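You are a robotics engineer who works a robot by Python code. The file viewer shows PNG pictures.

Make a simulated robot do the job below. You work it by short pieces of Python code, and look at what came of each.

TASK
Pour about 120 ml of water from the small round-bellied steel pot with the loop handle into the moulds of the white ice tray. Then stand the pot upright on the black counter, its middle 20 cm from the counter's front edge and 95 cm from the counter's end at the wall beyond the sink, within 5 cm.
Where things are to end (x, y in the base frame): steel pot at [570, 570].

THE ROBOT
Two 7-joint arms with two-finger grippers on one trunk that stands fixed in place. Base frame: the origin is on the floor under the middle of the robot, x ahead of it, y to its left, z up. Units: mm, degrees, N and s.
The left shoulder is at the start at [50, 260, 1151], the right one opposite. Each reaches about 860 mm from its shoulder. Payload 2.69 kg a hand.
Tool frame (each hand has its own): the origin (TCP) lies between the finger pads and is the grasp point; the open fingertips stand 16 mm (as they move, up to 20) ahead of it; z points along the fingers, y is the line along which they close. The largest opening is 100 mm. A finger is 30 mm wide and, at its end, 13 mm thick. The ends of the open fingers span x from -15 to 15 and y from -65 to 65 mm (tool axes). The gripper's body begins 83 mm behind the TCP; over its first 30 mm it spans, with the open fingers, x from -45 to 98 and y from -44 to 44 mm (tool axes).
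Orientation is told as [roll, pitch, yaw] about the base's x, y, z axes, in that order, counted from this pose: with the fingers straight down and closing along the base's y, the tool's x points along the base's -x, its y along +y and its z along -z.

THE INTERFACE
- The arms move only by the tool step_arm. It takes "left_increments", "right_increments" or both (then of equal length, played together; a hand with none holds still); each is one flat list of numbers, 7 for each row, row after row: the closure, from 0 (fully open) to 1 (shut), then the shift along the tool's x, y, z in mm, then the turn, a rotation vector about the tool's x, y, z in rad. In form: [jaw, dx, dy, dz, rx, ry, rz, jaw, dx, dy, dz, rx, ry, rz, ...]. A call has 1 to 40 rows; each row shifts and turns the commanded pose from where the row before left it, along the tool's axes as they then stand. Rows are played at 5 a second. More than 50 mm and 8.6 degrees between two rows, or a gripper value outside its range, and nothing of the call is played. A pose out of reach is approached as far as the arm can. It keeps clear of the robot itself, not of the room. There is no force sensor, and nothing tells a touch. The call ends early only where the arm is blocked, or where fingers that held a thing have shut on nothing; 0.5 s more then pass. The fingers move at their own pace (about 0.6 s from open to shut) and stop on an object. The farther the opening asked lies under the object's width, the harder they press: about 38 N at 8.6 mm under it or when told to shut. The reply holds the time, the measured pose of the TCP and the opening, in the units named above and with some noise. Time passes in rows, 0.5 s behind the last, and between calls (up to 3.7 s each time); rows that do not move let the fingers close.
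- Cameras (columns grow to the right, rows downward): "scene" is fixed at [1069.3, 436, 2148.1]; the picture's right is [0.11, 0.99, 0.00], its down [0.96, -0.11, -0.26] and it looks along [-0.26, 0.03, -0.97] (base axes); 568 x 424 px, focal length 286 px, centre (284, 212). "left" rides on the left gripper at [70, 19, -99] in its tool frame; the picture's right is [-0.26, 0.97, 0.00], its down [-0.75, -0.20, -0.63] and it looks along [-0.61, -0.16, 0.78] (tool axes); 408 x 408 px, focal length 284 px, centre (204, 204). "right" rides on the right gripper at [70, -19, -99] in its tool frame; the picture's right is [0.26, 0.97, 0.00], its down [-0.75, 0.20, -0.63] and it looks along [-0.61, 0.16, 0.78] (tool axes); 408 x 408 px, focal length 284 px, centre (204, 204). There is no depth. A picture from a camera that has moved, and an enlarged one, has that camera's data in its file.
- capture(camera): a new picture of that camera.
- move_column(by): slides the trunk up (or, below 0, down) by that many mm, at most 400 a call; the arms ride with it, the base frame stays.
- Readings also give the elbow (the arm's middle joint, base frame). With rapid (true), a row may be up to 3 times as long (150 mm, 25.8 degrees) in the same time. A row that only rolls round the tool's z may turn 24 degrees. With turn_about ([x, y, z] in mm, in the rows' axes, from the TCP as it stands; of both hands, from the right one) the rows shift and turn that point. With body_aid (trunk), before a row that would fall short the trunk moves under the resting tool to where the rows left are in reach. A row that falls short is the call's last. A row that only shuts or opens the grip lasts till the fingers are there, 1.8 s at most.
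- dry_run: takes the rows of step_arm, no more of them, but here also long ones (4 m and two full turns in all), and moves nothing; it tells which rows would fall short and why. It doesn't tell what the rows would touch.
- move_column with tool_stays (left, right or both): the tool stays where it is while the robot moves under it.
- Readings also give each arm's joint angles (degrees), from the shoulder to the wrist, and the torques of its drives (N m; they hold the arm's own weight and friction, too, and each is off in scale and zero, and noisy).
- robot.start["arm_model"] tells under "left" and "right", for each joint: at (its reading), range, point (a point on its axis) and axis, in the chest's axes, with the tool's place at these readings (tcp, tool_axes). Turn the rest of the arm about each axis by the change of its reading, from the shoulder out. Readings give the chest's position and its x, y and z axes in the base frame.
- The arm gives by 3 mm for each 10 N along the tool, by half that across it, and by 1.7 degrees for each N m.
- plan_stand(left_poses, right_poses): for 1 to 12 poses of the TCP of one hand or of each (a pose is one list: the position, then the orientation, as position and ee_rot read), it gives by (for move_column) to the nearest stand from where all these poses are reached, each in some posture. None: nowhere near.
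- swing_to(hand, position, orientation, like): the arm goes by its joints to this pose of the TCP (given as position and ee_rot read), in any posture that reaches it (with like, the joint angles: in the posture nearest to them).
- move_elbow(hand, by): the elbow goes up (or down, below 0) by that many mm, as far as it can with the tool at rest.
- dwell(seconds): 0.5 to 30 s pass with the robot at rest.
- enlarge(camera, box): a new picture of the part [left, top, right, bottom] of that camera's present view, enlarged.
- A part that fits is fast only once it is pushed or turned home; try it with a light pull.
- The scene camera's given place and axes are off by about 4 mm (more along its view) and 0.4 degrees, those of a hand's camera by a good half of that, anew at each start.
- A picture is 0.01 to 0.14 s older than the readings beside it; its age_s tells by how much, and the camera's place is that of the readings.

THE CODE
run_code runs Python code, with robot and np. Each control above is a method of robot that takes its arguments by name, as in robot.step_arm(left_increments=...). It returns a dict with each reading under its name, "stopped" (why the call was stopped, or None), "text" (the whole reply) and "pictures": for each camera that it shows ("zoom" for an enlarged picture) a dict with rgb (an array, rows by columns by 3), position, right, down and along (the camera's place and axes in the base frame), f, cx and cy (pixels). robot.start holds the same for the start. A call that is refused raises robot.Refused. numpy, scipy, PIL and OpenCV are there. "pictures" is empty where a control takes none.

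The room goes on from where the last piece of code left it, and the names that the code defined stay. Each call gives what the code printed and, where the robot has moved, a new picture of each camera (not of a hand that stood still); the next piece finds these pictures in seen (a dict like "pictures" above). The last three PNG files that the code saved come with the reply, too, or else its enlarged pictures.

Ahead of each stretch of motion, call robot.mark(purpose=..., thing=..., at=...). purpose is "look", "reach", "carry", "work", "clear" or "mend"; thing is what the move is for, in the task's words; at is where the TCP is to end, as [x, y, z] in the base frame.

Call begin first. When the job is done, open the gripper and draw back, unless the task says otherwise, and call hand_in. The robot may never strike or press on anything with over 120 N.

Request:
begin()

```text
The code runs in /workdir/runs/start0.
clock: 0.0
left_position: [390.2, 486.2, 1099.7]
left_ee_rot: [0.0, 0.0, 0.0]
left_gripper_width: 100.0
left_joint angles: [-5.3, 111.8, 15.2, 103.0, 113.3, -93.8, 17.7]
left_joint torques: [8.26, 10.54, 6.53, -2.72, -0.11, 0.15, -0.01]
left_elbow: [78.5, 562.5, 1278.4]
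right_position: [443.7, 33.7, 1138.6]
right_ee_rot: [0.1, 0.0, 0.0]
right_gripper_width: 99.9
right_joint angles: [110.8, 4.8, -83.1, 79.1, -70.9, 101.8, -102.4]
right_joint torques: [22.01, 1.79, 6.78, -3.19, 0.17, 0.13, 0.02]
right_elbow: [359.0, -268.7, 1269.9]
trunk travel left (down, up): [-209.0, 114.0]
chest position: [-0.1, 0.3, 1150.1]
chest axes: [[1.0, 0.0004, 0.0], [-0.0004, 1.0, 0.0], [0.0, 0.0, 1.0]]
at 0 s; pictures: scene, right, left
```

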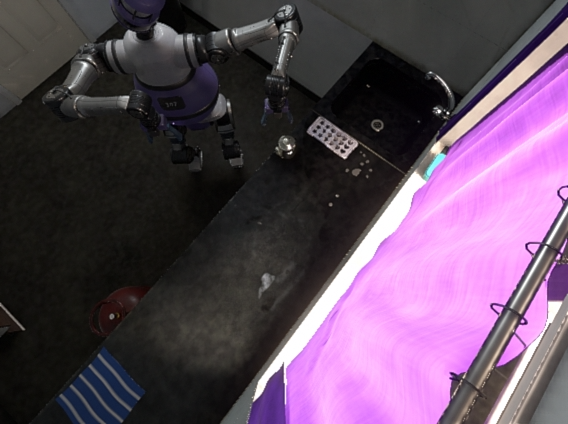

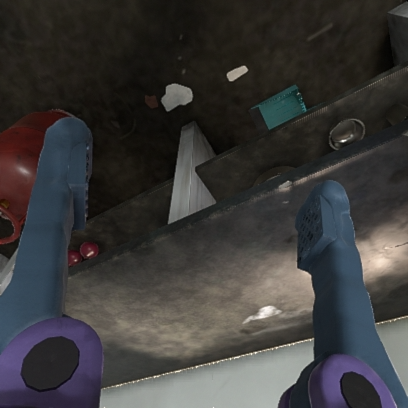

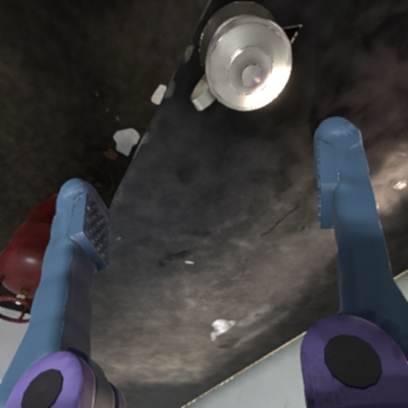

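```python
import json
from PIL import Image
print(robot.start.keys())
print(robot.start['arm_model'])
for k,p in robot.start['pictures'].items():
    print(k,{a:b for a,b in p.items() if a!='rgb'})
z1=robot.enlarge(camera='scene',box=[260,95,380,185])
z2=robot.enlarge(camera='scene',box=[262,122,312,172])
z3=robot.enlarge(camera='left',box=[175,0,315,140])
for z in (z1,z2,z3):
    print({a:b for a,b in z['pictures']['zoom'].items() if a!='rgb'},z['pictures']['zoom']['rgb'].shape)
```

```text
dict_keys(['stopped', 'text', 'clock', 'left_position', 'left_ee_rot', 'left_gripper_width', 'left_joint angles', 'left_joint torques', 'left_elbow', 'right_position', 'right_ee_rot', 'right_gripper_width', 'right_joint angles', 'right_joint torques', 'right_elbow', 'trunk travel left (down, up)', 'chest position', 'chest axes', 'pictures', 'arm_model'])
{'left': {'at': [-5.34, 111.79, 15.22, 102.97, 113.29, -93.79, 17.72], 'range': [[-66.0, 170.0], [-23.0, 147.0], [-147.0, 147.0], [2.0, 144.0], [-164.0, 164.0], [-115.0, 115.0], [-172.0, 172.0]], 'point': [[50.0, 191.4, 0.0], [50.0, 260.0, 0.0], [53.4, 351.9, 36.6], [81.1, 564.5, 125.0], [183.5, 551.1, 139.7], [390.3, 485.0, 154.0], [390.3, 485.0, 99.0]], 'axis': [[0.0, -1.0, 0.0], [0.9957, 0.0, -0.0931], [-0.0346, -0.9285, -0.3696], [0.178, 0.3582, -0.9165], [-0.9506, 0.3034, -0.066], [-0.3041, -0.9526, 0.0001], [0.0002, 0.0, 1.0]], 'slides': [False, False, False, False, False, False, False], 'tcp': [390.3, 485.0, -51.0], 'tool_axes': [[-1.0, -0.0002, 0.0002], [-0.0002, 1.0, 0.0], [-0.0002, 0.0, -1.0]]}, 'right': {'at': [110.76, 4.77, -83.06, 79.08, -70.93, 101.84, -102.37], 'range': [[-66.0, 170.0], [-23.0, 147.0], [-147.0, 147.0], [2.0, 144.0], [-164.0, 164.0], [-115.0, 115.0], [-172.0, 172.0]], 'point': [[50.0, -191.4, 0.0], [50.0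, -260.0, 0.0], [142.3, -268.2, 35.0], [358.2, -267.7, 119.4], [397.9, -175.2, 146.9], [443.7, 32.7, 191.9], [443.7, 32.8, 136.9]], 'axis': [[0.0, -1.0, 0.0], [0.3544, 0.0, -0.9351], [0.9318, -0.0832, 0.3532], [-0.3612, -0.1204, 0.9247], [0.2103, 0.9556, 0.2066], [-0.9766, 0.215, -0.0002], [0.0005, 0.0014, -1.0]], 'slides': [False, False, False, False, False, False, False], 'tcp': [443.8, 33.0, -13.1], 'tool_axes': [[-1.0, 0.0009, -0.0005], [0.0009, 1.0, 0.0014], [0.0005, 0.0014, -1.0]]}}
scene {'position': array([1069.3,  436. , 2148.1]), 'right': array([0.112 , 0.9937, 0.    ]), 'down': array([ 0.9598, -0.1082, -0.2591]), 'along': array([-0.2575,  0.029 , -0.9659]), 'f': 286.2, 'cx': 284.0, 'cy': 212.0, 'age_s': 0.094}
right {'position': array([ 373. ,   13.8, 1236.5]), 'right': array([-0.2589,  0.9659,  0.0021]), 'down': array([0.7508, 0.1999, 0.6295]), 'along': array([ 0.6076,  0.1645, -0.777 ]), 'f': 283.7, 'cx': 204.0, 'cy': 204.0, 'age_s': 0.095}
left {'position': array([ 319.1,  505.4, 1197.8]), 'right': array([2.585e-01, 9.660e-01, 3.000e-04]), 'down': array([ 0.7502, -0.201 ,  0.6299]), 'along': array([ 0.6086, -0.1625, -0.7766]), 'f': 283.7, 'cx': 204.0, 'cy': 204.0, 'age_s': 0.104}
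{'position': array([1069.3,  436. , 2148.1]), 'right': array([0.112 , 0.9937, 0.    ]), 'down': array([ 0.9598, -0.1082, -0.2591]), 'along': array([-0.2575,  0.029 , -0.9659]), 'f': 1348.2, 'cx': 114.4, 'cy': 551.2, 'age_s': 0.094} (424, 568, 3)
{'position': array([1069.3,  436. , 2148.1]), 'right': array([0.112 , 0.9937, 0.    ]), 'down': array([ 0.9598, -0.1082, -0.2591]), 'along': array([-0.2575,  0.029 , -0.9659]), 'f': 2426.8, 'cx': 258.6, 'cy': 763.2, 'age_s': 0.094} (424, 568, 3)
{'position': array([ 319.1,  505.4, 1197.8]), 'right': array([2.585e-01, 9.660e-01, 3.000e-04]), 'down': array([ 0.7502, -0.201 ,  0.6299]), 'along': array([ 0.6086, -0.1625, -0.7766]), 'f': 826.7, 'cx': 84.5, 'cy': 594.5, 'age_s': 0.104} (408, 408, 3)
at 0 s; pictures: 002_zoom.png, 003_zoom.png, 004_zoom.png
```

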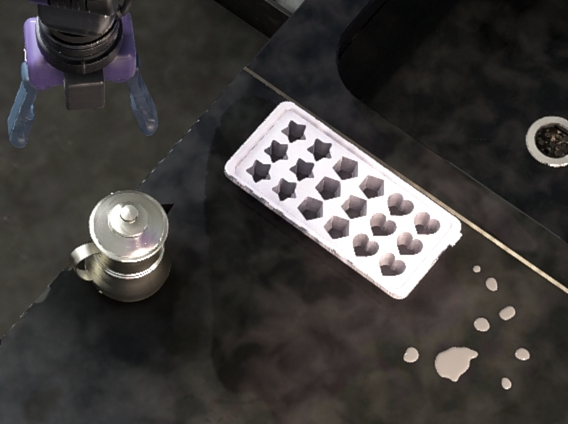

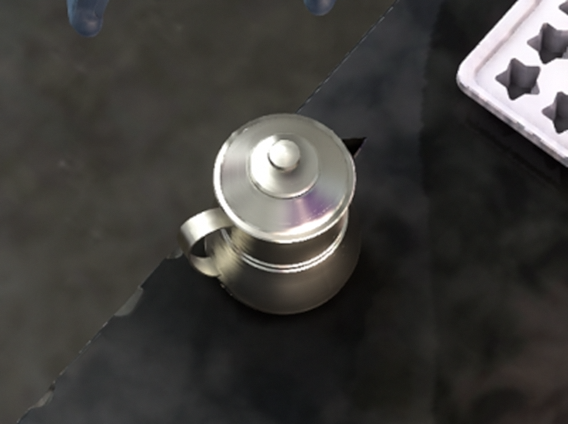

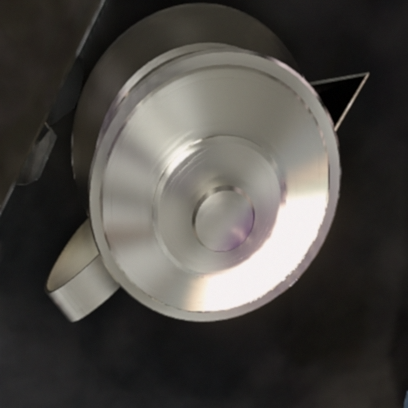

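```python
def ray(p,u,v):
    d=np.array(p['along'])+np.array(p['right'])*(u-p['cx'])/p['f']+np.array(p['down'])*(v-p['cy'])/p['f']
    return np.array(p['position'],float),d/np.linalg.norm(d)
def tri(*obs):
    A=np.zeros((3,3));b=np.zeros(3);rs=[]
    for p,u,v in obs:
        o,d=ray(p,u,v);M=np.eye(3)-np.outer(d,d);A+=M;b+=M@o;rs.append((o,M))
    x=np.linalg.solve(A,b)
    return x.round(1),[round(np.linalg.norm(M@(x-o)),1) for o,M in rs]
def onz(p,u,v,z):
    o,d=ray(p,u,v);return (o+d*(z-o[2])/d[2]).round(1)
def proj(p,X):
    X=np.array(X,float)-p['position'];a=X@p['along']
    return np.stack([p['cx']+p['f']*(X@p['right'])/a,p['cy']+p['f']*(X@p['down'])/a],-1)
Z1,Z2,Z3=[z['pictures']['zoom'] for z in (z1,z2,z3)]
print('knob',tri((Z2,284,153),(Z3,223,220)))
print('spout',tri((Z2,366,137),(Z3,369,73)))
print('lid c',tri((Z2,285,178),(Z3,214,187)))
print('handle',tri((Z2,187,240),(Z3,60,305)))
z4=robot.enlarge(camera='scene',box=[296,105,366,165]);Z4=z4['pictures']['zoom']
z5=robot.enlarge(camera='scene',box=[290,20,470,200]);Z5=z5['pictures']['zoom']
z6=robot.enlarge(camera='left',box=[90,0,330,240]);Z6=z6['pictures']['zoom']
```

```text
knob (array([397.3, 527. , 931.8]), [np.float64(1.0), np.float64(1.0)])
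spout (array([375.8, 577.8, 902.7]), [np.float64(2.1), np.float64(2.1)])
lid c (array([395.5, 528.2, 900.2]), [np.float64(1.2), np.float64(1.2)])
handle (array([423.2, 468. , 890.9]), [np.float64(0.2), np.float64(0.2)])
at 0 s; pictures: 005_zoom.png, 006_zoom.png, 007_zoom.png
```

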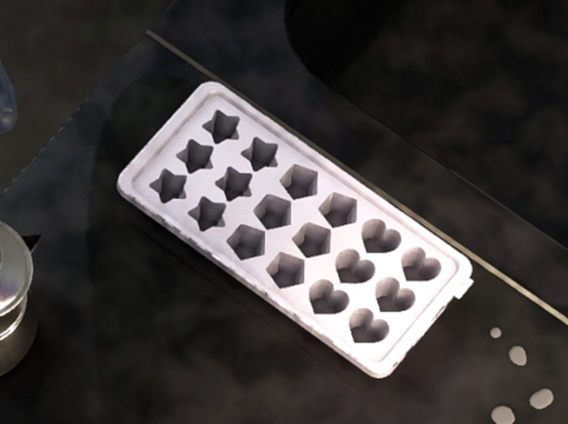

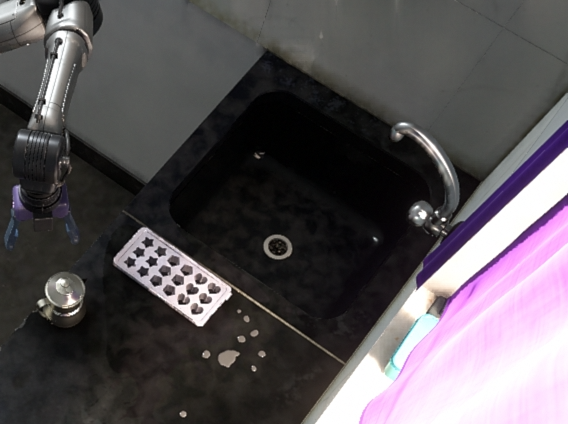

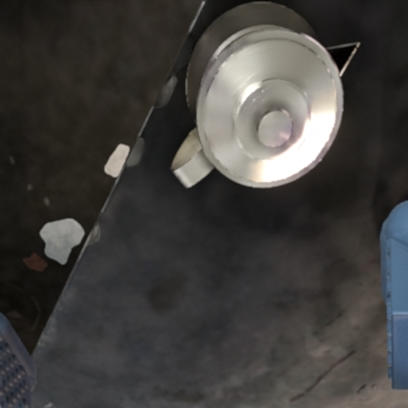

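```python
z7=robot.enlarge(camera='scene',box=[237,257,297,307]);Z7=z7['pictures']['zoom']
z8=robot.enlarge(camera='left',box=[182,286,262,366]);Z8=z8['pictures']['zoom']
z9=robot.enlarge(camera='right',box=[224,274,304,354]);Z9=z9['pictures']['zoom']
P0=robot.start['pictures']
print(tri((P0['scene'],267,282),(P0['right'],264,314),(P0['left'],222,326)))
```

```text
(array([1031.9,  363.4,  818.9]), [np.float64(0.7), np.float64(1.7), np.float64(1.6)])
at 0 s; pictures: 008_zoom.png, 009_zoom.png, 010_zoom.png
```

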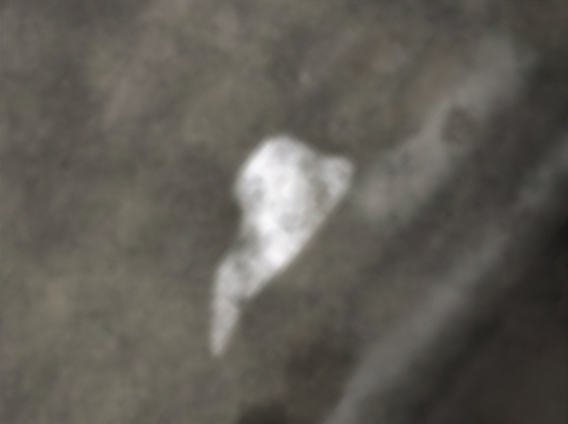

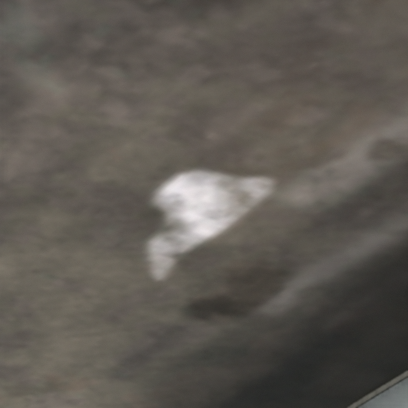

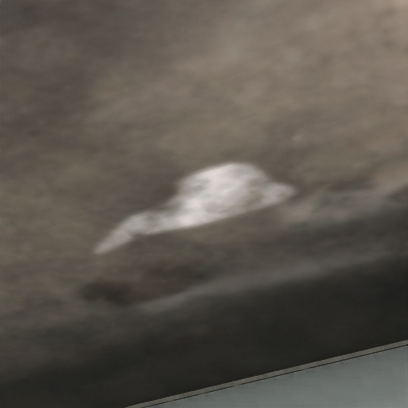

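```python
print(tri((Z7,217,355),(Z8,159,281),(Z9,94,253)))
print(tri((Z7,353,165),(Z8,275,184),(Z9,296,190)))
print(tri((Z7,459,126),(Z8,385,150)))
H=820
print('front edge',[onz(Z5,*uv,H) for uv in [(266,50),(124,211),(0,355)]], onz(Z6,205,0,H),onz(Z6,33,352,H))
print('wall end',[onz(Z5,*uv,H) for uv in [(266,50),(392,127),(478,181)]])
print('seam',[onz(Z5,*uv,H) for uv in [(124,211),(345,364)]])
for zz in (835,850):
  print('tray',[onz(Z4,*uv,zz) for uv in [(208,76),(112,187),(383,384),(478,265)]])
  print('moulds',[onz(Z4,*uv,zz) for uv in [(222,126),(196,155),(169,186),(421,264),(395,295),(368,326)]])
import cv2
def bright(p,name,g=0.55,s=2):
    im=(255*(p['rgb']/255.)**g).astype(np.uint8)
    im=cv2.resize(im,None,fx=s,fy=s,interpolation=cv2.INTER_CUBIC)
    Image.fromarray(im).save(name)
bright(Z4,'a.png');bright(Z2,'b.png');bright(Z3,'c.png')
```

```text
(array([1099.5,  322.7,  820.4]), [np.float64(1.6), np.float64(1.3), np.float64(1.7)])
(array([1010.4,  404.3,  821.2]), [np.float64(2.4), np.float64(2.2), np.float64(2.9)])
(array([997.4, 461.9, 820.7]), [np.float64(1.2), np.float64(1.2)])
front edge [array([-233.4, 1091.4,  820. ]), array([171.8, 687.2, 820. ]), array([489.1, 377.7, 820. ])] [342.2 506.8 820. ] [579.4 266.5 820. ]
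wall end [array([-233.4, 1091.4,  820. ]), array([  18.7, 1342.2,  820. ]), array([ 184.6, 1502.4,  820. ])]
seam [array([171.8, 687.2, 820. ]), array([ 591.2, 1100.6,  820. ])]
tray [array([223.4, 721.7, 835. ]), array([306.5, 639.1, 835. ]), array([482.7, 808.9, 835. ]), array([398.3, 892.3, 835. ])]
moulds [array([265.9, 725.9, 835. ]), array([287.4, 703.5, 835. ]), array([310.4, 680.4, 835. ]), array([392.9, 851.7, 835. ]), array([415.1, 829. , 835. ]), array([437. , 805.8, 835. ])]
tray [array([233.1, 718.5, 850. ]), array([315.2, 636.8, 850. ]), array([489.4, 804.6, 850. ]), array([405.9, 887.1, 850. ])]
moulds [array([275.1, 722.6, 850. ]), array([296.4, 700.5, 850. ]), array([319. , 677.6, 850. ]), array([400.6, 847. , 850. ]), array([422.6, 824.5, 850. ]), array([444.2, 801.5, 850. ])]
at 0 s; pictures: a.png, b.png, c.png
```

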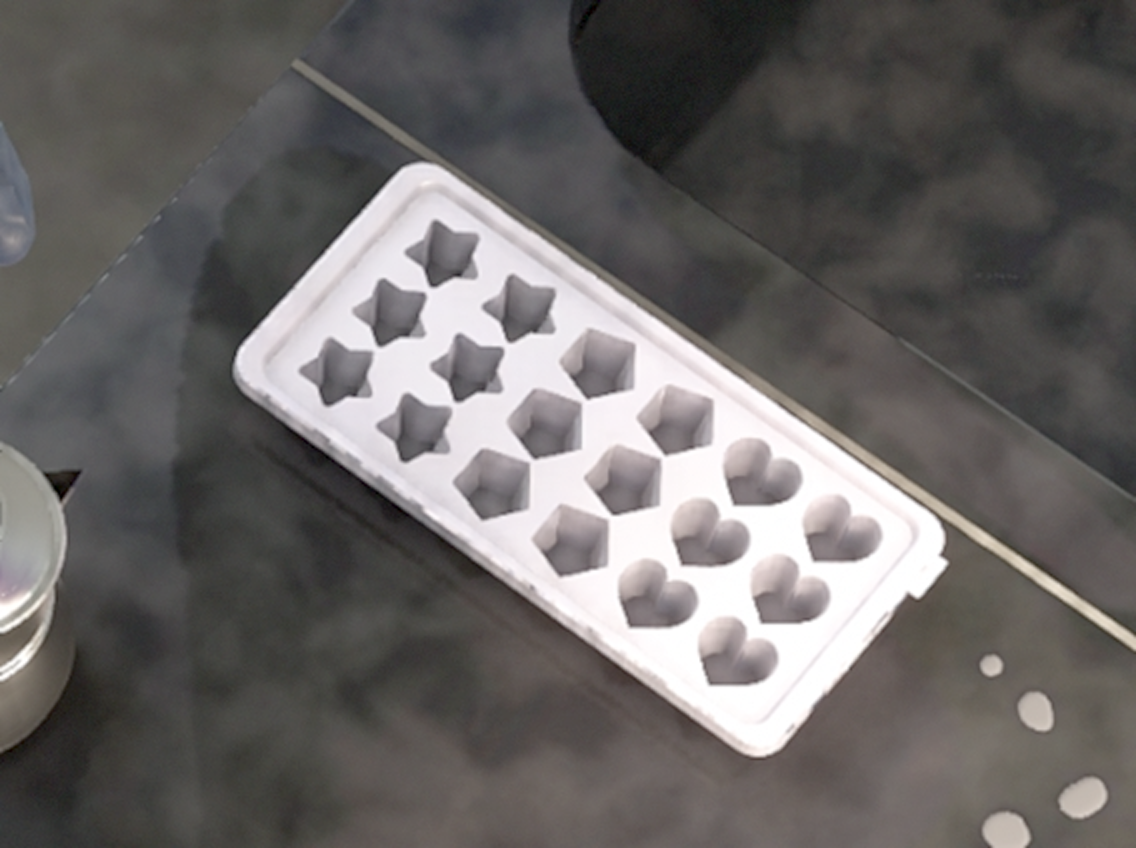

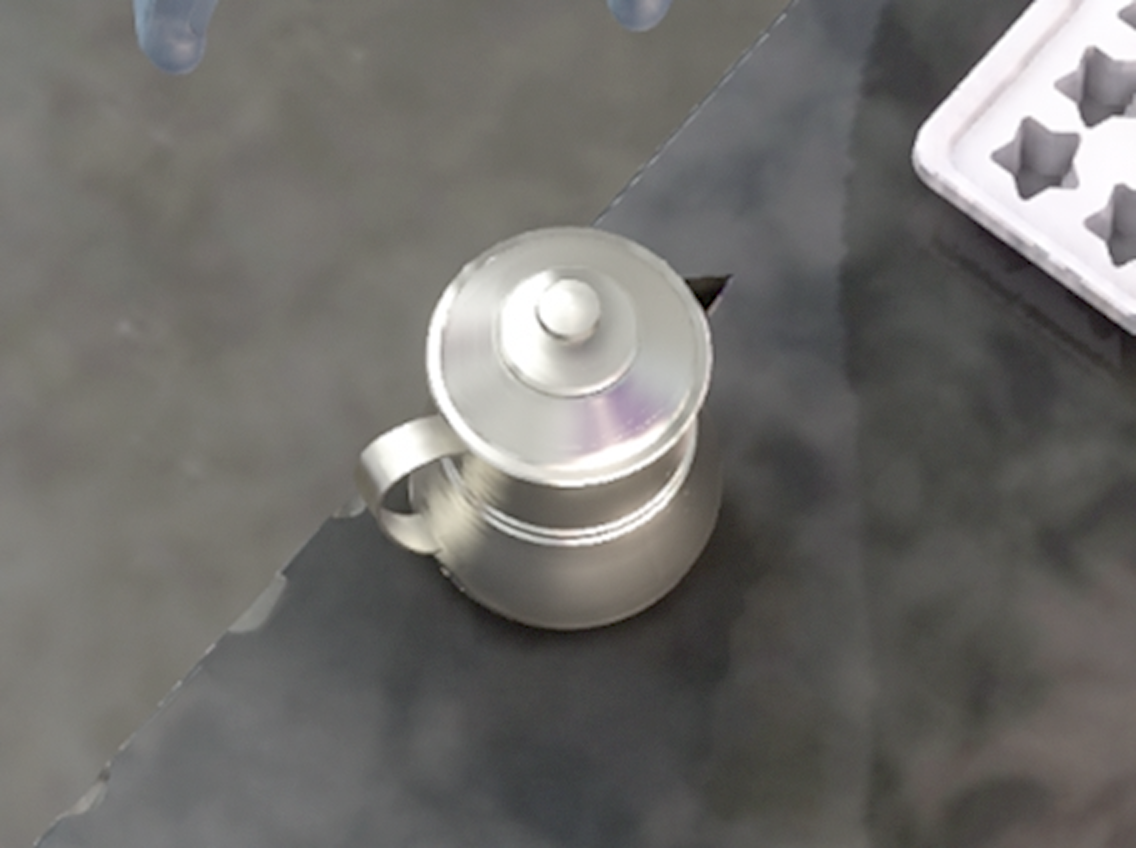

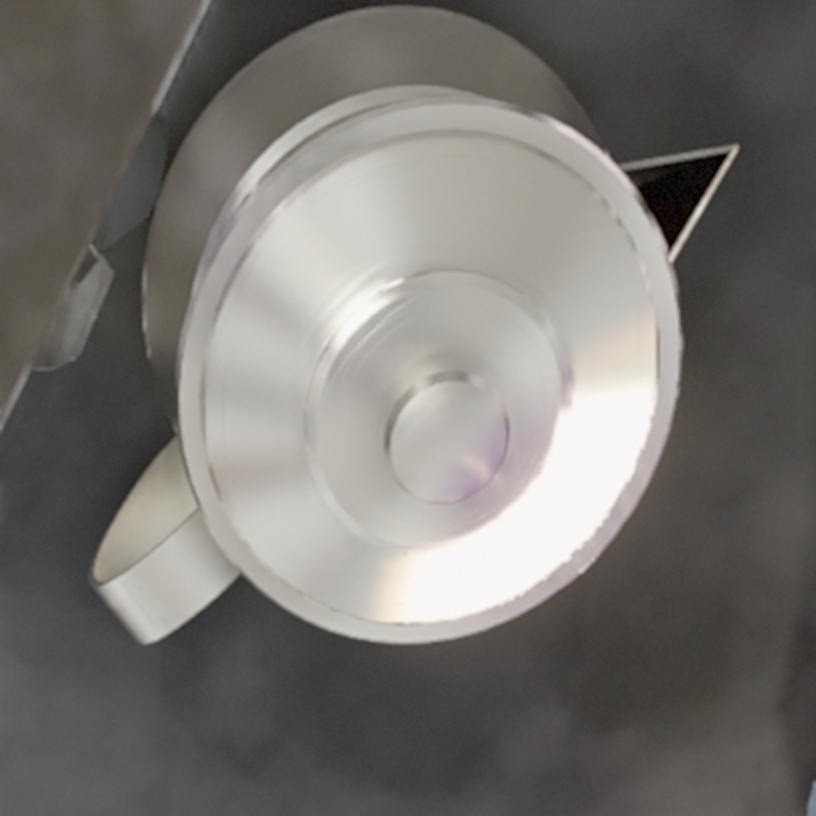

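```python
from scipy.optimize import least_squares
from scipy.spatial.transform import Rotation as Rot, Slerp
def circ(c,r,z,n=360):
    t=np.linspace(0,2*np.pi,n);return np.stack([c[0]+r*np.cos(t),c[1]+r*np.sin(t),np.full(n,z)],1)
def fitc(p,pts,z):
    Q=np.array([onz(p,u/2,v/2,z)[:2] for u,v in pts])
    s=least_squares(lambda x:np.linalg.norm(Q-x[:2],axis=1)-x[2],[396,528,40]);return s.x.round(1),np.abs(s.fun).max().round(2)
lidL=[(178,380),(205,515),(300,615),(400,644),(500,622),(590,565),(660,450),(682,340),(620,165),(510,104),(400,106),(260,185)]
lidS=[(427,355),(465,445),(570,487),(670,445),(713,350),(680,272),(575,227),(470,262)]
for z in (895,900,905): print(z,fitc(Z3,lidL,z),fitc(Z2,lidS,z))
belL=[(142,290),(160,390),(170,175),(250,65),(330,18),(410,5),(500,35),(570,95)]
belS=[(410,490),(445,575),(500,615),(570,630),(650,605),(705,545),(722,480)]
for z in (825,830,835,840,845): print(z,fitc(Z3,belL,z),fitc(Z2,belS,z))
def pose_R(az,pitch):
    a,p=np.radians([az,pitch]);s=np.array([np.cos(a),np.sin(a),0]);u=np.array([0,0,1.])
    z=np.cos(p)*s-np.sin(p)*u;x=np.sin(p)*s+np.cos(p)*u
    return np.stack([x,np.cross(z,x),z],1)
R0=np.diag([-1.,1,-1])
def R_of(e): return Rot.from_euler('xyz',e,degrees=True).as_matrix()@R0
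def e_of(R): return Rot.from_matrix(R@R0.T).as_euler('xyz',degrees=True)
def rows_of(p0,Ra,poses):
    out=[]
    for j,p,R in poses:
        out+=[float(j),*(Ra.T@(np.array(p)-p0)),*Rot.from_matrix(Ra.T@R).as_rotvec()]
        p0,Ra=np.array(p,float),R
    return [float(x) for x in out]
p0=np.array(robot.start['left_position']);Ra=R_of(robot.start['left_ee_rot'])
for phi in (25,35,45):
    Rg=pose_R(113,phi);g=np.array([420,473,882.])
    ps=[(0.5,g-70*Rg[:,2],Rg),(0.5,g,Rg),(1,g+[0,0,70],Rg),(1,[300,620,980],pose_R(80,phi+35)),(1,[290,670,985],pose_R(80,phi+55)),(1,[415,815,990],pose_R(80,phi+80)),(1,[400,720,990],pose_R(80,phi+20)),(1,[560,511,882],pose_R(80,phi))]
    print(phi,e_of(Rg),robot.dry_run(left_increments=rows_of(p0,Ra,ps))['text'])
```

```text
895 (array([400.2, 529.3,  42.5]), np.float64(0.51)) (array([392.4, 527.3,  41. ]), np.float64(0.77))
900 (array([398.9, 528.9,  41.8]), np.float64(0.5)) (array([395.1, 526.9,  40.8]), np.float64(0.72))
905 (array([397.6, 528.5,  41.1]), np.float64(0.5)) (array([397.8, 526.5,  40.6]), np.float64(0.76))
825 (array([398.2, 528.4,  47.7]), np.float64(0.39)) (array([397.5, 526.2,  46.5]), np.float64(0.59))
830 (array([397.1, 528.1,  47. ]), np.float64(0.35)) (array([400.1, 525.9,  46.3]), np.float64(0.57))
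835 (array([396.1, 527.8,  46.4]), np.float64(0.38)) (array([402.6, 525.5,  46.2]), np.float64(0.6))
840 (array([395. , 527.5,  45.8]), np.float64(0.33)) (array([405.2, 525.2,  46. ]), np.float64(0.59))
845 (array([393.9, 527.2,  45.1]), np.float64(0.39)) (array([407.7, 524.8,  45.8]), np.float64(0.61))
25 [-6.36110936e-15  6.50000000e+01 -6.70000000e+01] left hand would fall short: row 1, 2, 3, 6, 7 (row 1: joint 1, 2 at its end (1 is at the shoulder); short by 32.0 mm and 14.0 degrees; another posture of the arm reaches the last pose; with body_aid the robot looks for a place from which the rows are in reach)
35 [-1.27222187e-14  5.50000000e+01 -6.70000000e+01] left hand would fall short: row 1, 6, 7 (row 1: joint 1, 2 at its end (1 is at the shoulder); short by 6.0 mm and 2.0 degrees; another posture of the arm reaches the last pose; with body_aid the robot looks for a place from which the rows are in reach)
45 [  0.  45. -67.] left hand would fall short: row 6, 7 (row 6: joint 6 at its end (1 is at the shoulder); short by 89.0 mm and 11.0 degrees; another posture of the arm reaches the last pose; with body_aid the robot looks for a place from which the rows are in reach)
at 0 s; pictures: scene
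```

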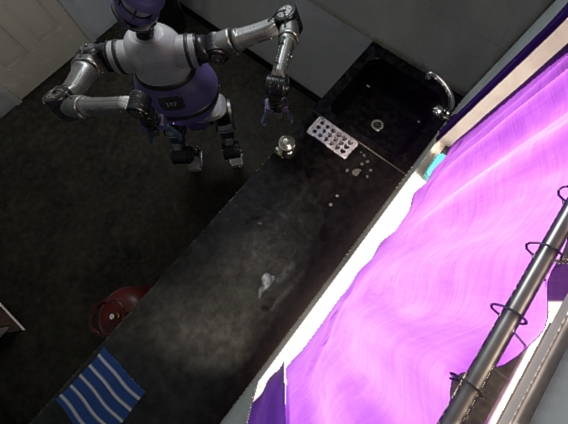

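```python
AM=robot.start['arm_model']['left']
q0=np.array(AM['at']);lim=np.array(AM['range']);pts=np.array(AM['point']);axs=np.array(AM['axis']);axs/=np.linalg.norm(axs,axis=1)[:,None]
def rod(a,t):
    K=np.array([[0,-a[2],a[1]],[a[2],0,-a[0]],[-a[1],a[0],0]]);return np.eye(3)+np.sin(t)*K+(1-np.cos(t))*K@K
def fk(q,cz=1150.1,full=False):
    R=np.eye(3);t=np.array([0,0.3,cz]);P=[];A=[]
    for i in range(7):
        P.append(R@pts[i]+t);A.append(R@axs[i])
        Ri=rod(axs[i],np.radians(q[i]-q0[i]));t=t+R@(pts[i]-Ri@pts[i]);R=R@Ri
    p=R@np.array(AM['tcp'])+t;Rt=R@np.array(AM['tool_axes']).T
    return (p,Rt,np.array(P),np.array(A)) if full else (p,Rt)
def ik(p,R,qi,cz=1150.1):
    def f(q):
        a,b=fk(q,cz);m=np.minimum(q-lim[:,0],lim[:,1]-q)
        return np.r_[a-p,300*Rot.from_matrix(R.T@b).as_rotvec(),0.05*np.maximum(0,25-m),0.004*(q-qi)]
    s=least_squares(f,np.clip(qi,lim[:,0]+.1,lim[:,1]-.1),bounds=(lim[:,0],lim[:,1]),max_nfev=60)
    return s.x,np.linalg.norm(s.fun[:6]),np.minimum(s.x-lim[:,0],lim[:,1]-s.x).min()
def tcp_for(tip,az,th,rel=(115,21)):
    Rp=pose_R(az,th) # z = spout dir, x = pot up
    return np.array(tip,float)-rel[0]*Rp[:,2]-rel[1]*Rp[:,0]
for cz in (1150,1250):
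  for phi in (25,40):
    Rg=pose_R(113,phi);g=np.array([420,473,882.])
    qg,e,m=ik(g,Rg,q0,cz);print(cz,phi,'grasp',qg.round(),round(e,1),round(m))
    for az in (45,65,85,110):
        out=[];q=qg
        for tip,th in [((296,700,900),40),((296,700,885),75),((422,824,885),60),((422,824,885),85)]:
            q,e,m=ik(tcp_for(tip,az,th),pose_R(az,phi+th),q,cz);out.append((round(e),round(m)))
        print('   ',az,out,q.round())
```

```text
1150 25 grasp [-66. 147.  23.  98.  89. -96. -15.] 29.4 0
    45 [(0, 14), (0, 19), (0, 9), (67, 0)] [ 100.   69.  -97.   28.   90. -108. -172.]
    65 [(0, 12), (0, 1), (0, 25), (57, 0)] [ -66.  122.    0.   18.  163.  -99. -169.]
    85 [(0, 8), (0, 4), (0, 24), (53, 0)] [ -66.  120.    6.   17.  164.  -98. -149.]
    110 [(0, 25), (0, 32), (0, 11), (43, 0)] [ -66.  118.   11.   17.  164.  -93. -124.]
1150 40 grasp [-66. 141.  28.  98.  89. -90. -18.] 0.0 0
    45 [(0, 9), (24, 0), (10, 0), (109, 0)] [ -66.  114.   43.   29.  117. -111. -172.]
    65 [(0, 8), (4, 0), (0, 7), (99, 0)] [ -66.  121.    2.   19.  164. -109. -168.]
    85 [(0, 24), (0, 25), (0, 2), (90, 0)] [ -66.  117.   13.   18.  164. -106. -147.]
    110 [(0, 25), (0, 25), (7, 0), (70, 0)] [ -66.  113.   22.   19.  164.  -98. -123.]
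1250 25 grasp [-66. 147.  15. 102.  87. -81. -11.] 97.6 0
    45 [(0, 20), (0, 18), (0, 8), (67, 0)] [  79.   69.  -83.   28.   90.  -99. -172.]
    65 [(0, 19), (0, 14), (0, 19), (68, 0)] [ -66.  119.    0.   32.  162.  -84. -167.]
    85 [(0, 20), (0, 17), (0, 10), (64, 0)] [ -66.  117.    4.   32.  164.  -82. -148.]
    110 [(0, 25), (0, 35), (8, 0), (56, 0)] [ -66.  114.    9.   32.  164.  -77. -124.]
1250 40 grasp [-66. 147.  14. 100.  91. -70. -14.] 56.0 0
    45 [(0, 13), (0, 25), (11, 0), (113, 0)] [-66. 120.   0.  33. -25.  94.  -5.]
    65 [(0, 20), (0, 11), (12, 0), (112, 0)] [ -66.  118.    1.   32.  164.  -94. -167.]
    85 [(0, 21), (0, 16), (16, 0), (103, 0)] [ -66.  113.   10.   32.  164.  -91. -148.]
    110 [(0, 27), (0, 25), (4, 5), (70, 5)] [  70.   63.  -16.    7.   61. -101. -126.]
at 0 s; pictures: none, as the robot has not moved
```

```python
for cz in (1020,1070,1110):
  for phi in (15,25,35):
    Rg=pose_R(113,phi);g=np.array([420,473,882.])
    qp,e0,m0=ik(g-55*Rg[:,2],Rg,q0,cz)
    qg,e,m=ik(g,Rg,qp,cz);print(cz,phi,'pre',round(e0),round(m0),'grasp',qg.round(),round(e,1),round(m))
    for az in (70,90,113):
        out=[];q=qg
        for tip,th,a in [((380,600,960),0,113),((400,720,950),10,(az+113)/2),((422,824,920),30,az),((422,824,890),60,az),((360,762,885),70,az),((296,700,885),85,az)]:
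            q,e,m=ik(tcp_for(tip,a,th),pose_R(a,phi+th),q,cz);out.append((round(e),round(m)))
        print('   ',az,out,q.round())
```

```text
1020 15 pre 45 0 grasp [ -58.  147.   27.   99.   88. -115.  -22.] 7.2 0
    70 [(6, 0), (0, 18), (0, 25), (0, 32), (0, 25), (0, 20)] [  13.  126.  -30.   75.  134.  -95. -139.]
    90 [(6, 0), (0, 15), (0, 31), (0, 26), (0, 25), (0, 22)] [  15.  124.  -29.   75.  134.  -93. -118.]
    113 [(6, 0), (0, 10), (0, 19), (0, 18), (0, 25), (0, 24)] [ 17. 123. -28.  76. 132. -91. -94.]
1020 25 pre 10 0 grasp [ -53.  147.   25.  100.   93. -107.  -23.] 0.0 0
    70 [(0, 1), (0, 22), (0, 29), (0, 26), (0, 24), (0, 13)] [   3.  125.  -28.   65.  143. -102. -145.]
    90 [(0, 1), (0, 18), (0, 30), (0, 24), (0, 24), (0, 16)] [   9.  122.  -29.   67.  143.  -99. -124.]
    113 [(0, 1), (0, 14), (0, 21), (0, 9), (0, 25), (0, 21)] [ 17. 121. -31.  70. 141. -94. -99.]
1020 35 pre 0 0 grasp [ -49.  142.   26.  102.   94. -103.  -26.] 0.0 5
    70 [(0, 7), (0, 25), (0, 36), (0, 15), (0, 14), (0, 2)] [  -7.  121.  -22.   55.  147. -113. -148.]
    90 [(0, 7), (0, 21), (0, 30), (0, 13), (0, 16), (0, 6)] [   5.  117.  -23.   58.  146. -109. -125.]
    113 [(0, 7), (0, 17), (0, 21), (12, 4), (0, 20), (0, 15)] [  21.  115.  -30.   64.  143. -100.  -99.]
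1070 15 pre 38 0 grasp [ -66.  147.   29.   96.   86. -114.  -18.] 6.6 0
    70 [(0, 0), (0, 20), (0, 25), (0, 35), (0, 31), (0, 25)] [  17.  121.  -34.   80.  129.  -90. -137.]
    90 [(0, 0), (0, 16), (0, 34), (0, 31), (0, 25), (0, 25)] [  21.  118.  -34.   80.  127.  -90. -115.]
    113 [(0, 0), (0, 10), (0, 16), (0, 18), (0, 28), (0, 28)] [ 21. 119. -34.  80. 129. -85. -93.]
1070 25 pre 1 0 grasp [ -61.  147.   26.   98.   91. -105.  -20.] 0.0 0
    70 [(0, 1), (0, 24), (0, 28), (0, 29), (0, 25), (0, 19)] [   4.  122.  -32.   70.  141.  -96. -145.]
    90 [(0, 1), (0, 20), (0, 34), (0, 28), (0, 25), (0, 22)] [  11.  119.  -33.   71.  140.  -93. -123.]
    113 [(0, 1), (0, 14), (0, 18), (0, 13), (0, 30), (0, 25)] [ 20. 118. -37.  74. 139. -87. -99.]
1070 35 pre 0 0 grasp [-56. 142.  27. 101.  92. -99. -22.] 0.0 5
    70 [(0, 7), (0, 25), (0, 34), (0, 21), (0, 20), (0, 8)] [  -5.  118.  -25.   59.  145. -107. -148.]
    90 [(0, 7), (0, 24), (0, 34), (0, 17), (0, 22), (0, 12)] [   8.  114.  -29.   62.  144. -103. -125.]
    113 [(0, 7), (0, 19), (0, 20), (3, 0), (0, 25), (0, 21)] [  27.  112.  -39.   68.  141.  -94. -100.]
1110 15 pre 51 0 grasp [ -66.  147.   25.   98.   86. -108.  -16.] 31.3 0
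    70 [(0, 0), (0, 21), (0, 33), (0, 39), (0, 34), (0, 27)] [  22.  117.  -38.   82.  124.  -88. -134.]
    90 [(0, 0), (0, 16), (0, 34), (0, 35), (0, 34), (0, 30)] [  22.  117.  -39.   82.  126.  -85. -115.]
    113 [(0, 0), (0, 9), (0, 12), (0, 17), (0, 30), (0, 25)] [ 15. 122. -39.  83. 135. -76. -97.]
1110 25 pre 18 0 grasp [ -66.  147.   27.   96.   89. -102.  -17.] 4.3 0
    70 [(0, 1), (0, 25), (0, 30), (0, 34), (0, 31), (0, 24)] [   4.  119.  -34.   72.  139.  -91. -144.]
    90 [(0, 1), (0, 21), (0, 36), (0, 26), (0, 25), (0, 25)] [  16.  115.  -36.   74.  136.  -90. -122.]
    113 [(0, 1), (0, 14), (0, 15), (0, 12), (0, 28), (0, 25)] [  20.  117.  -42.   77.  139.  -82. -101.]
1110 35 pre 0 0 grasp [-62. 143.  27.  99.  90. -96. -19.] 0.0 4
    70 [(0, 7), (0, 25), (0, 33), (0, 23), (0, 25), (0, 13)] [  -6.  115.  -26.   62.  144. -102. -148.]
    90 [(0, 7), (0, 25), (0, 37), (0, 16), (0, 26), (0, 17)] [  10.  111.  -32.   64.  143.  -98. -126.]
    113 [(0, 7), (0, 18), (0, 17), (1, 0), (0, 26), (0, 25)] [  31.  110.  -46.   70.  139.  -90. -102.]
at 0 s; pictures: none, as the robot has not moved
```

```python
robot.mark(purpose='reach',thing='steel pot',at=[420,473,882])
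r=robot.move_column(by=-70);print(r['text'])
c=robot.capture(camera='left');print(c.keys());L1=c['pictures']['left']
bright(L1,'a.png',0.7)
def cur(r): return np.array(r['left_position'],float),R_of(r['left_ee_rot'])
def ease(n): 
    t=np.arange(1,n+1)/n;return 0.5*t+0.5*(3*t**2-2*t**3)
PHI=32;Rg=pose_R(113.5,PHI);g=np.array([421.5,472.5,882.]);pre=g-45*Rg[:,2]+[0,0,5]
p0,Ra=cur(r);sl=Slerp([0,1],Rot.from_matrix([Ra,Rg]))
mid=np.array([430,440,985.])
ps=[(0.5*t,(1-t)**2*p0+2*t*(1-t)*mid+t*t*pre,sl(t).as_matrix()) for t in ease(14)]
rows=rows_of(p0,Ra,ps)
print(robot.dry_run(left_increments=rows_of(p0,Ra,ps+[(0.5,g,Rg)]))['text'])
```

```text
clock: 1.4
left_position: [390.2, 485.6, 1029.5]
left_ee_rot: [0.0, 0.0, 0.0]
left_gripper_width: 100.0
left_joint angles: [-5.3, 111.8, 15.4, 102.9, 113.3, -94.0, 17.7]
left_joint torques: [7.83, 10.68, 6.37, -2.6, -0.2, 0.24, 0.08]
left_elbow: [81.7, 567.5, 1205.6]
right_position: [442.5, 33.4, 1068.5]
right_ee_rot: [0.1, -0.1, 0.0]
right_gripper_width: 99.9
right_joint angles: [110.8, 4.8, -83.1, 79.0, -70.9, 101.8, -102.4]
right_joint torques: [21.9, 2.57, 6.34, -2.64, 0.06, -0.1, 0.07]
right_elbow: [355.7, -267.1, 1203.9]
trunk travel left (down, up): [-139.0, 184.0]
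chest position: [-0.7, 0.0, 1081.4]
chest axes: [[1.0, 0.0, 0.0003], [0.0, 1.0, 0.0002], [-0.0003, -0.0002, 1.0]]
dict_keys(['stopped', 'text', 'taken', 'pictures'])
every row is in reach
at 1 s; pictures: scene, right, left, a.png
```

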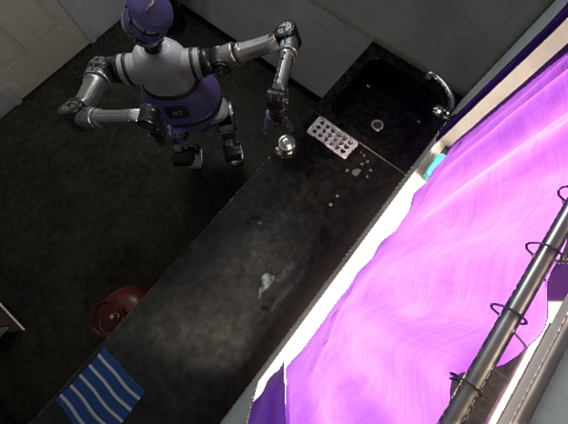

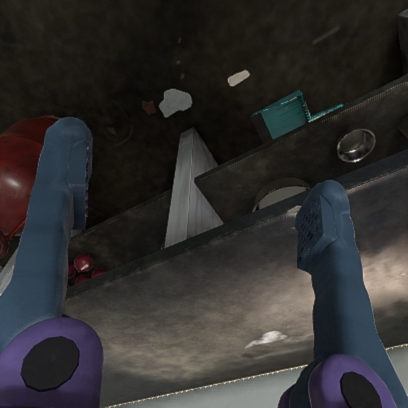

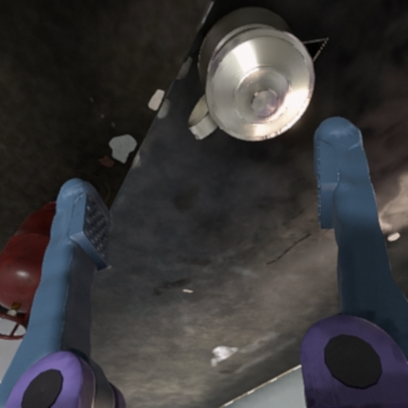

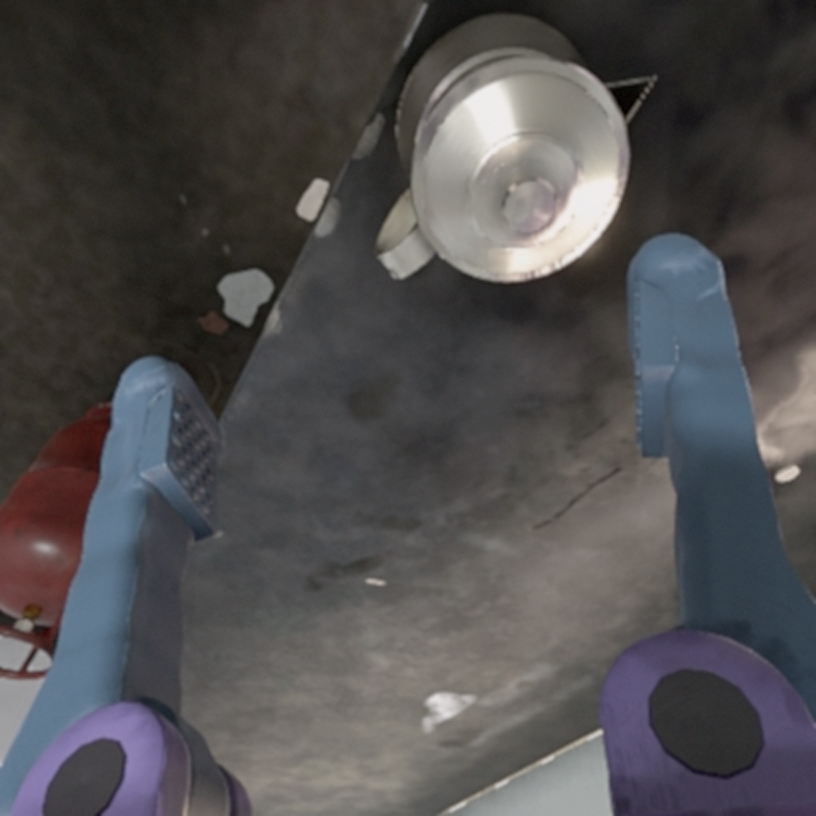

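```python
ZA=robot.enlarge(camera='left',box=[180,0,335,155])['pictures']['zoom'];bright(ZA,'a.png',0.7)
r=robot.step_arm(left_increments=rows);print(r['text'])
ZB=robot.enlarge(camera='left',box=[80,0,280,200])['pictures']['zoom'];bright(ZB,'b.png',0.7)
ZC=robot.enlarge(camera='scene',box=[245,122,305,172])['pictures']['zoom'];bright(ZC,'c.png',0.7)
```

```text
clock: 4.8
left_position: [437.6, 437.2, 910.9]
left_ee_rot: [-0.3, 57.8, -66.8]
left_gripper_width: 48.7
left_joint angles: [-58.9, 146.7, 32.5, 97.2, 94.7, -105.6, -20.8]
left_joint torques: [16.73, 1.27, 4.18, -3.02, -0.4, -0.65, -0.02]
left_elbow: [299.0, 433.0, 1212.4]
right_position: [442.8, 33.5, 1068.2]
right_ee_rot: [0.1, 0.0, 0.0]
right_gripper_width: 99.9
right_joint angles: [110.8, 4.7, -83.1, 79.0, -70.9, 101.9, -102.4]
right_joint torques: [22.35, 1.61, 6.74, -3.05, 0.15, 0.1, 0.04]
right_elbow: [358.1, -268.2, 1199.0]
left joints allow a turn about the tool's z of: [150.0, -190.0]
trunk travel left (down, up): [-139.0, 184.0]
chest position: [-0.4, 0.1, 1081.0]
chest axes: [[1.0, 0.0, 0.0], [0.0, 1.0, 0.0], [0.0, 0.0, 1.0]]
at 5 s; pictures: scene, left, a.png, b.png, c.png
```

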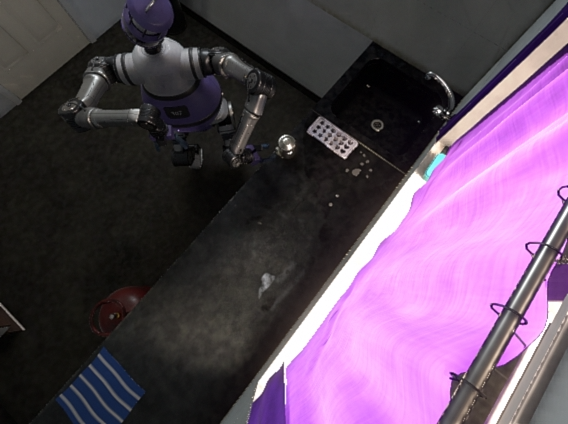

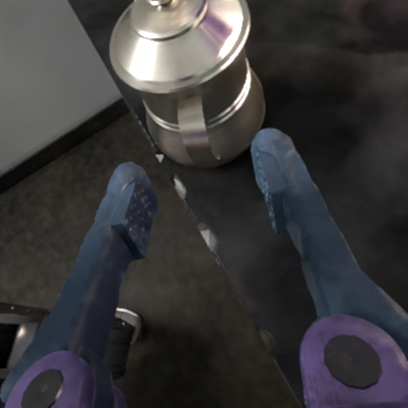

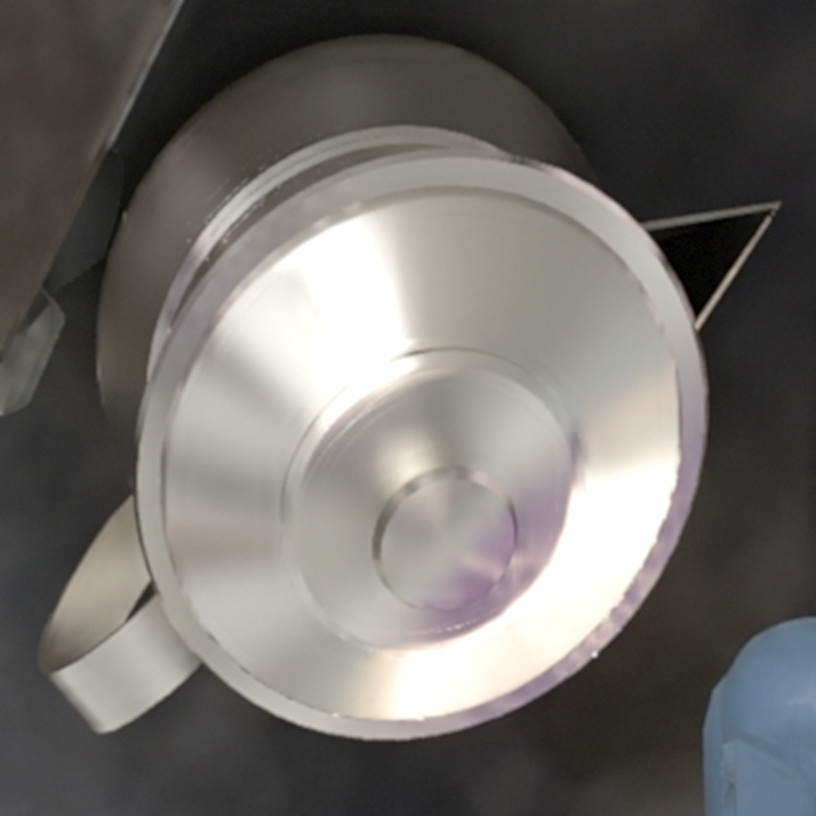

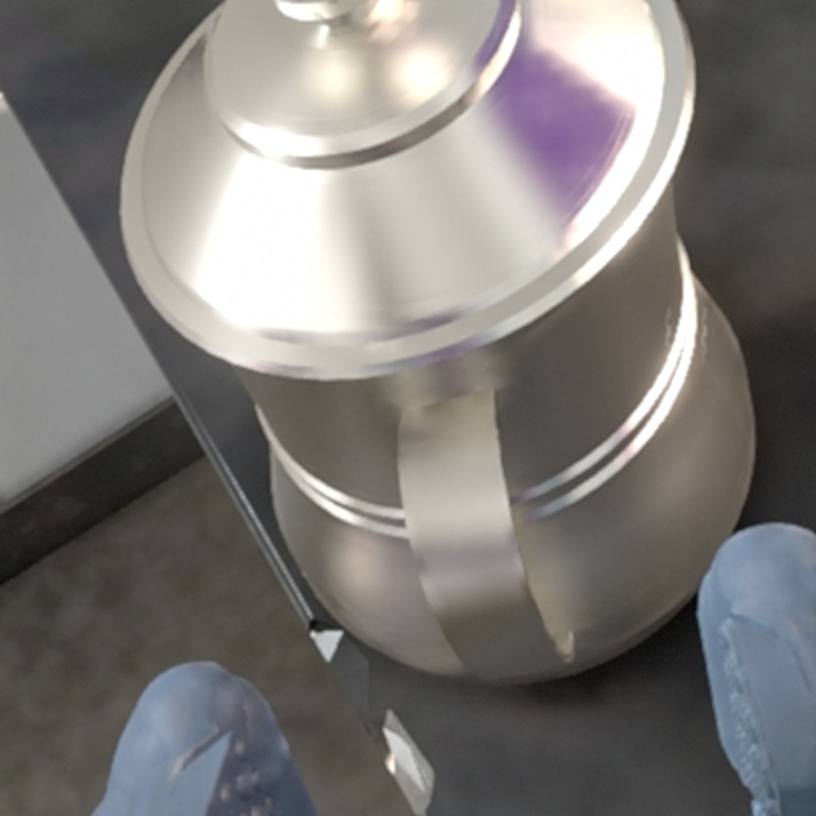

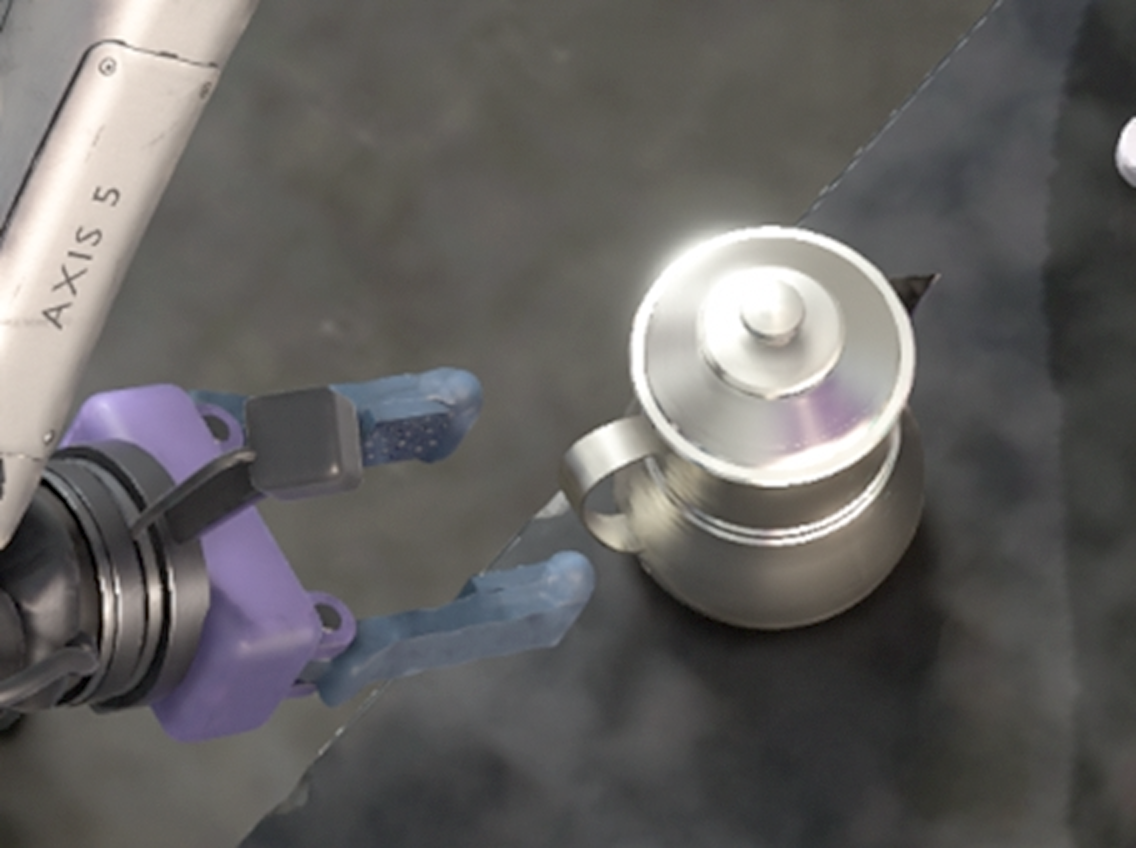

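```python
r_pre=r
def fit3(obs,x0):
    def f(x):
        out=[]
        for p,pp in obs:
            w=1 if p['position'][2]<2000 else 0.3
            for u,v in pp:
                o,d=ray(p,u/2,v/2);Q=o+d*(x[3]-o[2])/d[2];out.append(w*(np.linalg.norm(Q[:2]-x[:2])-x[2]))
        return out
    s=least_squares(f,x0);return s.x.round(1),np.abs(s.fun).max().round(2)
lidA=[(134,480),(160,600),(250,702),(390,741),(500,720),(600,652),(680,535),(708,420),(685,290),(600,187),(470,150),(320,188),(200,290)]
lidB=[(120,200),(140,110),(200,25),(150,298),(230,364),(330,381),(450,357),(570,297),(660,200),(695,90),(678,5)]
print('lid',fit3([(Z3,lidL),(ZA,lidA),(ZB,lidB),(Z2,lidS)],[397,528,41,903]))
print('lid handcam',fit3([(Z3,lidL),(ZA,lidA),(ZB,lidB)],[397,528,41,903]))
rgA=[(150,360),(200,235),(300,155),(410,124),(490,145)]
rgB=[(275,460),(330,512),(400,535),(530,518),(600,480),(670,405),(697,320)]
print('ring',fit3([(ZA,rgA),(ZB,rgB)],[397,528,38,870]))
print('spout',tri((Z2,366,137),(Z3,369.5,72.5),(ZA,390,101)),tri((Z3,369.5,72.5),(ZA,390,101)))
C=np.array([397.5,528.2,0])
def onplane(p,u,v,az,off,C=C):
    s=np.array([np.cos(np.radians(az)),np.sin(np.radians(az)),0]);n=np.array([s[1],-s[0],0])
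    o,d=ray(p,u/2,v/2);t=(off-(o-C)@n)/(d@n);X=o+t*d;return round((X-C)@s,1),round(X[2],1)
print('scene near edge',[onplane(ZC,u,v,113.5,6,np.array([397.3,526.5,0])) for u,v in [(655,452),(625,459),(598,477),(584,500),(585,522),(603,543),(632,553)]])
print('A edge',[onplane(ZA,u,v,113.5,-6) for u,v in [(155,595),(115,635),(75,662),(48,671),(39,655),(55,605),(90,545),(130,497)]])
# silhouette -> radius profile
def prof(p,pp,zs):
    out=[]
    for z in zs:
        out.append(min(np.linalg.norm(onz(p,u/2,v/2,z)[:2]-C[:2]) for u,v in pp))
    return np.round(out,1)
zs=np.arange(820,905,5)
silB=[(673,180),(675,215),(678,238),(695,275),(720,312),(742,355),(753,405),(755,450),(747,495),(690,595),(640,638),(580,670),(520,684),(450,677),(390,658),(340,620),(300,570),(277,515),(270,465),(255,405),(240,375)]
silA=[(97,350),(105,260),(135,185),(200,112),(290,52),(380,33),(470,50),(540,98),(590,170)]
for a in zip(zs,prof(ZB,silB[:10],zs),prof(ZB,silB[10:16],zs),prof(ZB,silB[16:],zs),prof(ZA,silA,zs)):print(*a)
```

```text
lid (array([396.4, 527.6,  40.7, 909.7]), np.float64(1.35))
lid handcam (array([396.4, 527.6,  40.7, 909.8]), np.float64(1.37))
ring (array([396.1, 526.7,  37.9, 868.4]), np.float64(1.01))
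spout (array([375.8, 578.5, 903.4]), [np.float64(2.9), np.float64(1.5), np.float64(1.4)]) (array([374.8, 579.1, 906.5]), [np.float64(0.2), np.float64(0.2)])
scene near edge [(np.float64(-41.9), np.float64(895.9)), (np.float64(-51.6), np.float64(901.0)), (np.float64(-60.4), np.float64(898.7)), (np.float64(-65.3), np.float64(889.5)), (np.float64(-65.4), np.float64(875.9)), (np.float64(-59.9), np.float64(857.2)), (np.float64(-50.5), np.float64(841.3))]
A edge [(np.float64(-43.2), np.float64(894.8)), (np.float64(-51.4), np.float64(898.5)), (np.float64(-59.8), np.float64(897.0)), (np.float64(-65.9), np.float64(892.1)), (np.float64(-68.5), np.float64(881.8)), (np.float64(-65.7), np.float64(863.6)), (np.float64(-57.8), np.float64(846.5)), (np.float64(-48.1), np.float64(837.6))]
820 40.7 40.8 52.7 45.8
825 42.9 43.3 51.4 46.3
830 44.3 45.8 50.3 46.9
835 44.7 48.3 49.4 46.7
840 44.4 49.2 48.9 46.0
845 43.1 50.0 48.1 45.5
850 41.5 51.0 46.1 45.0
855 39.5 52.3 44.4 44.5
860 37.9 53.7 43.1 44.0
865 36.7 55.3 42.3 43.6
870 35.4 57.1 40.5 43.3
875 34.4 59.1 39.3 43.0
880 34.1 61.1 38.7 42.8
885 34.1 63.3 38.3 42.5
890 34.3 65.7 38.0 42.4
895 34.7 68.1 38.6 42.4
900 35.8 70.5 39.8 42.3
at 5 s; pictures: none, as the robot has not moved
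```

```python
C=np.array([396.4,527.5,0])
def lat(p,u,v,z,az=113):
    s=np.array([np.cos(np.radians(az)),np.sin(np.radians(az)),0]);n=np.array([s[1],-s[0],0]);X=onz(p,u/2,v/2,z)-C;return round(X@s,1),round(X@n,1)
print([lat(ZB,*a) for a in [(398,450,899),(500,435,899),(420,580,888),(524,565,888)]])
print([lat(ZA,*a) for a in [(48,671,892),(100,733,892),(155,595,895),(200,662,895)]])
AZ0=113.0
s0=np.array([np.cos(np.radians(AZ0)),np.sin(np.radians(AZ0)),0])
Rg=pose_R(AZ0,PHI);g=C-61*s0+[0,0,882];print(g)
```

```text
[(np.float64(-43.8), np.float64(-8.2)), (np.float64(-45.6), np.float64(5.6)), (np.float64(-57.0), np.float64(-9.8)), (np.float64(-58.5), np.float64(4.7))]
[(np.float64(-65.7), np.float64(-4.1)), (np.float64(-65.9), np.float64(10.2)), (np.float64(-43.0), np.float64(-4.4)), (np.float64(-44.0), np.float64(9.1))]
[420.23459884 471.34920394 882.        ]
at 5 s; pictures: none, as the robot has not moved
```

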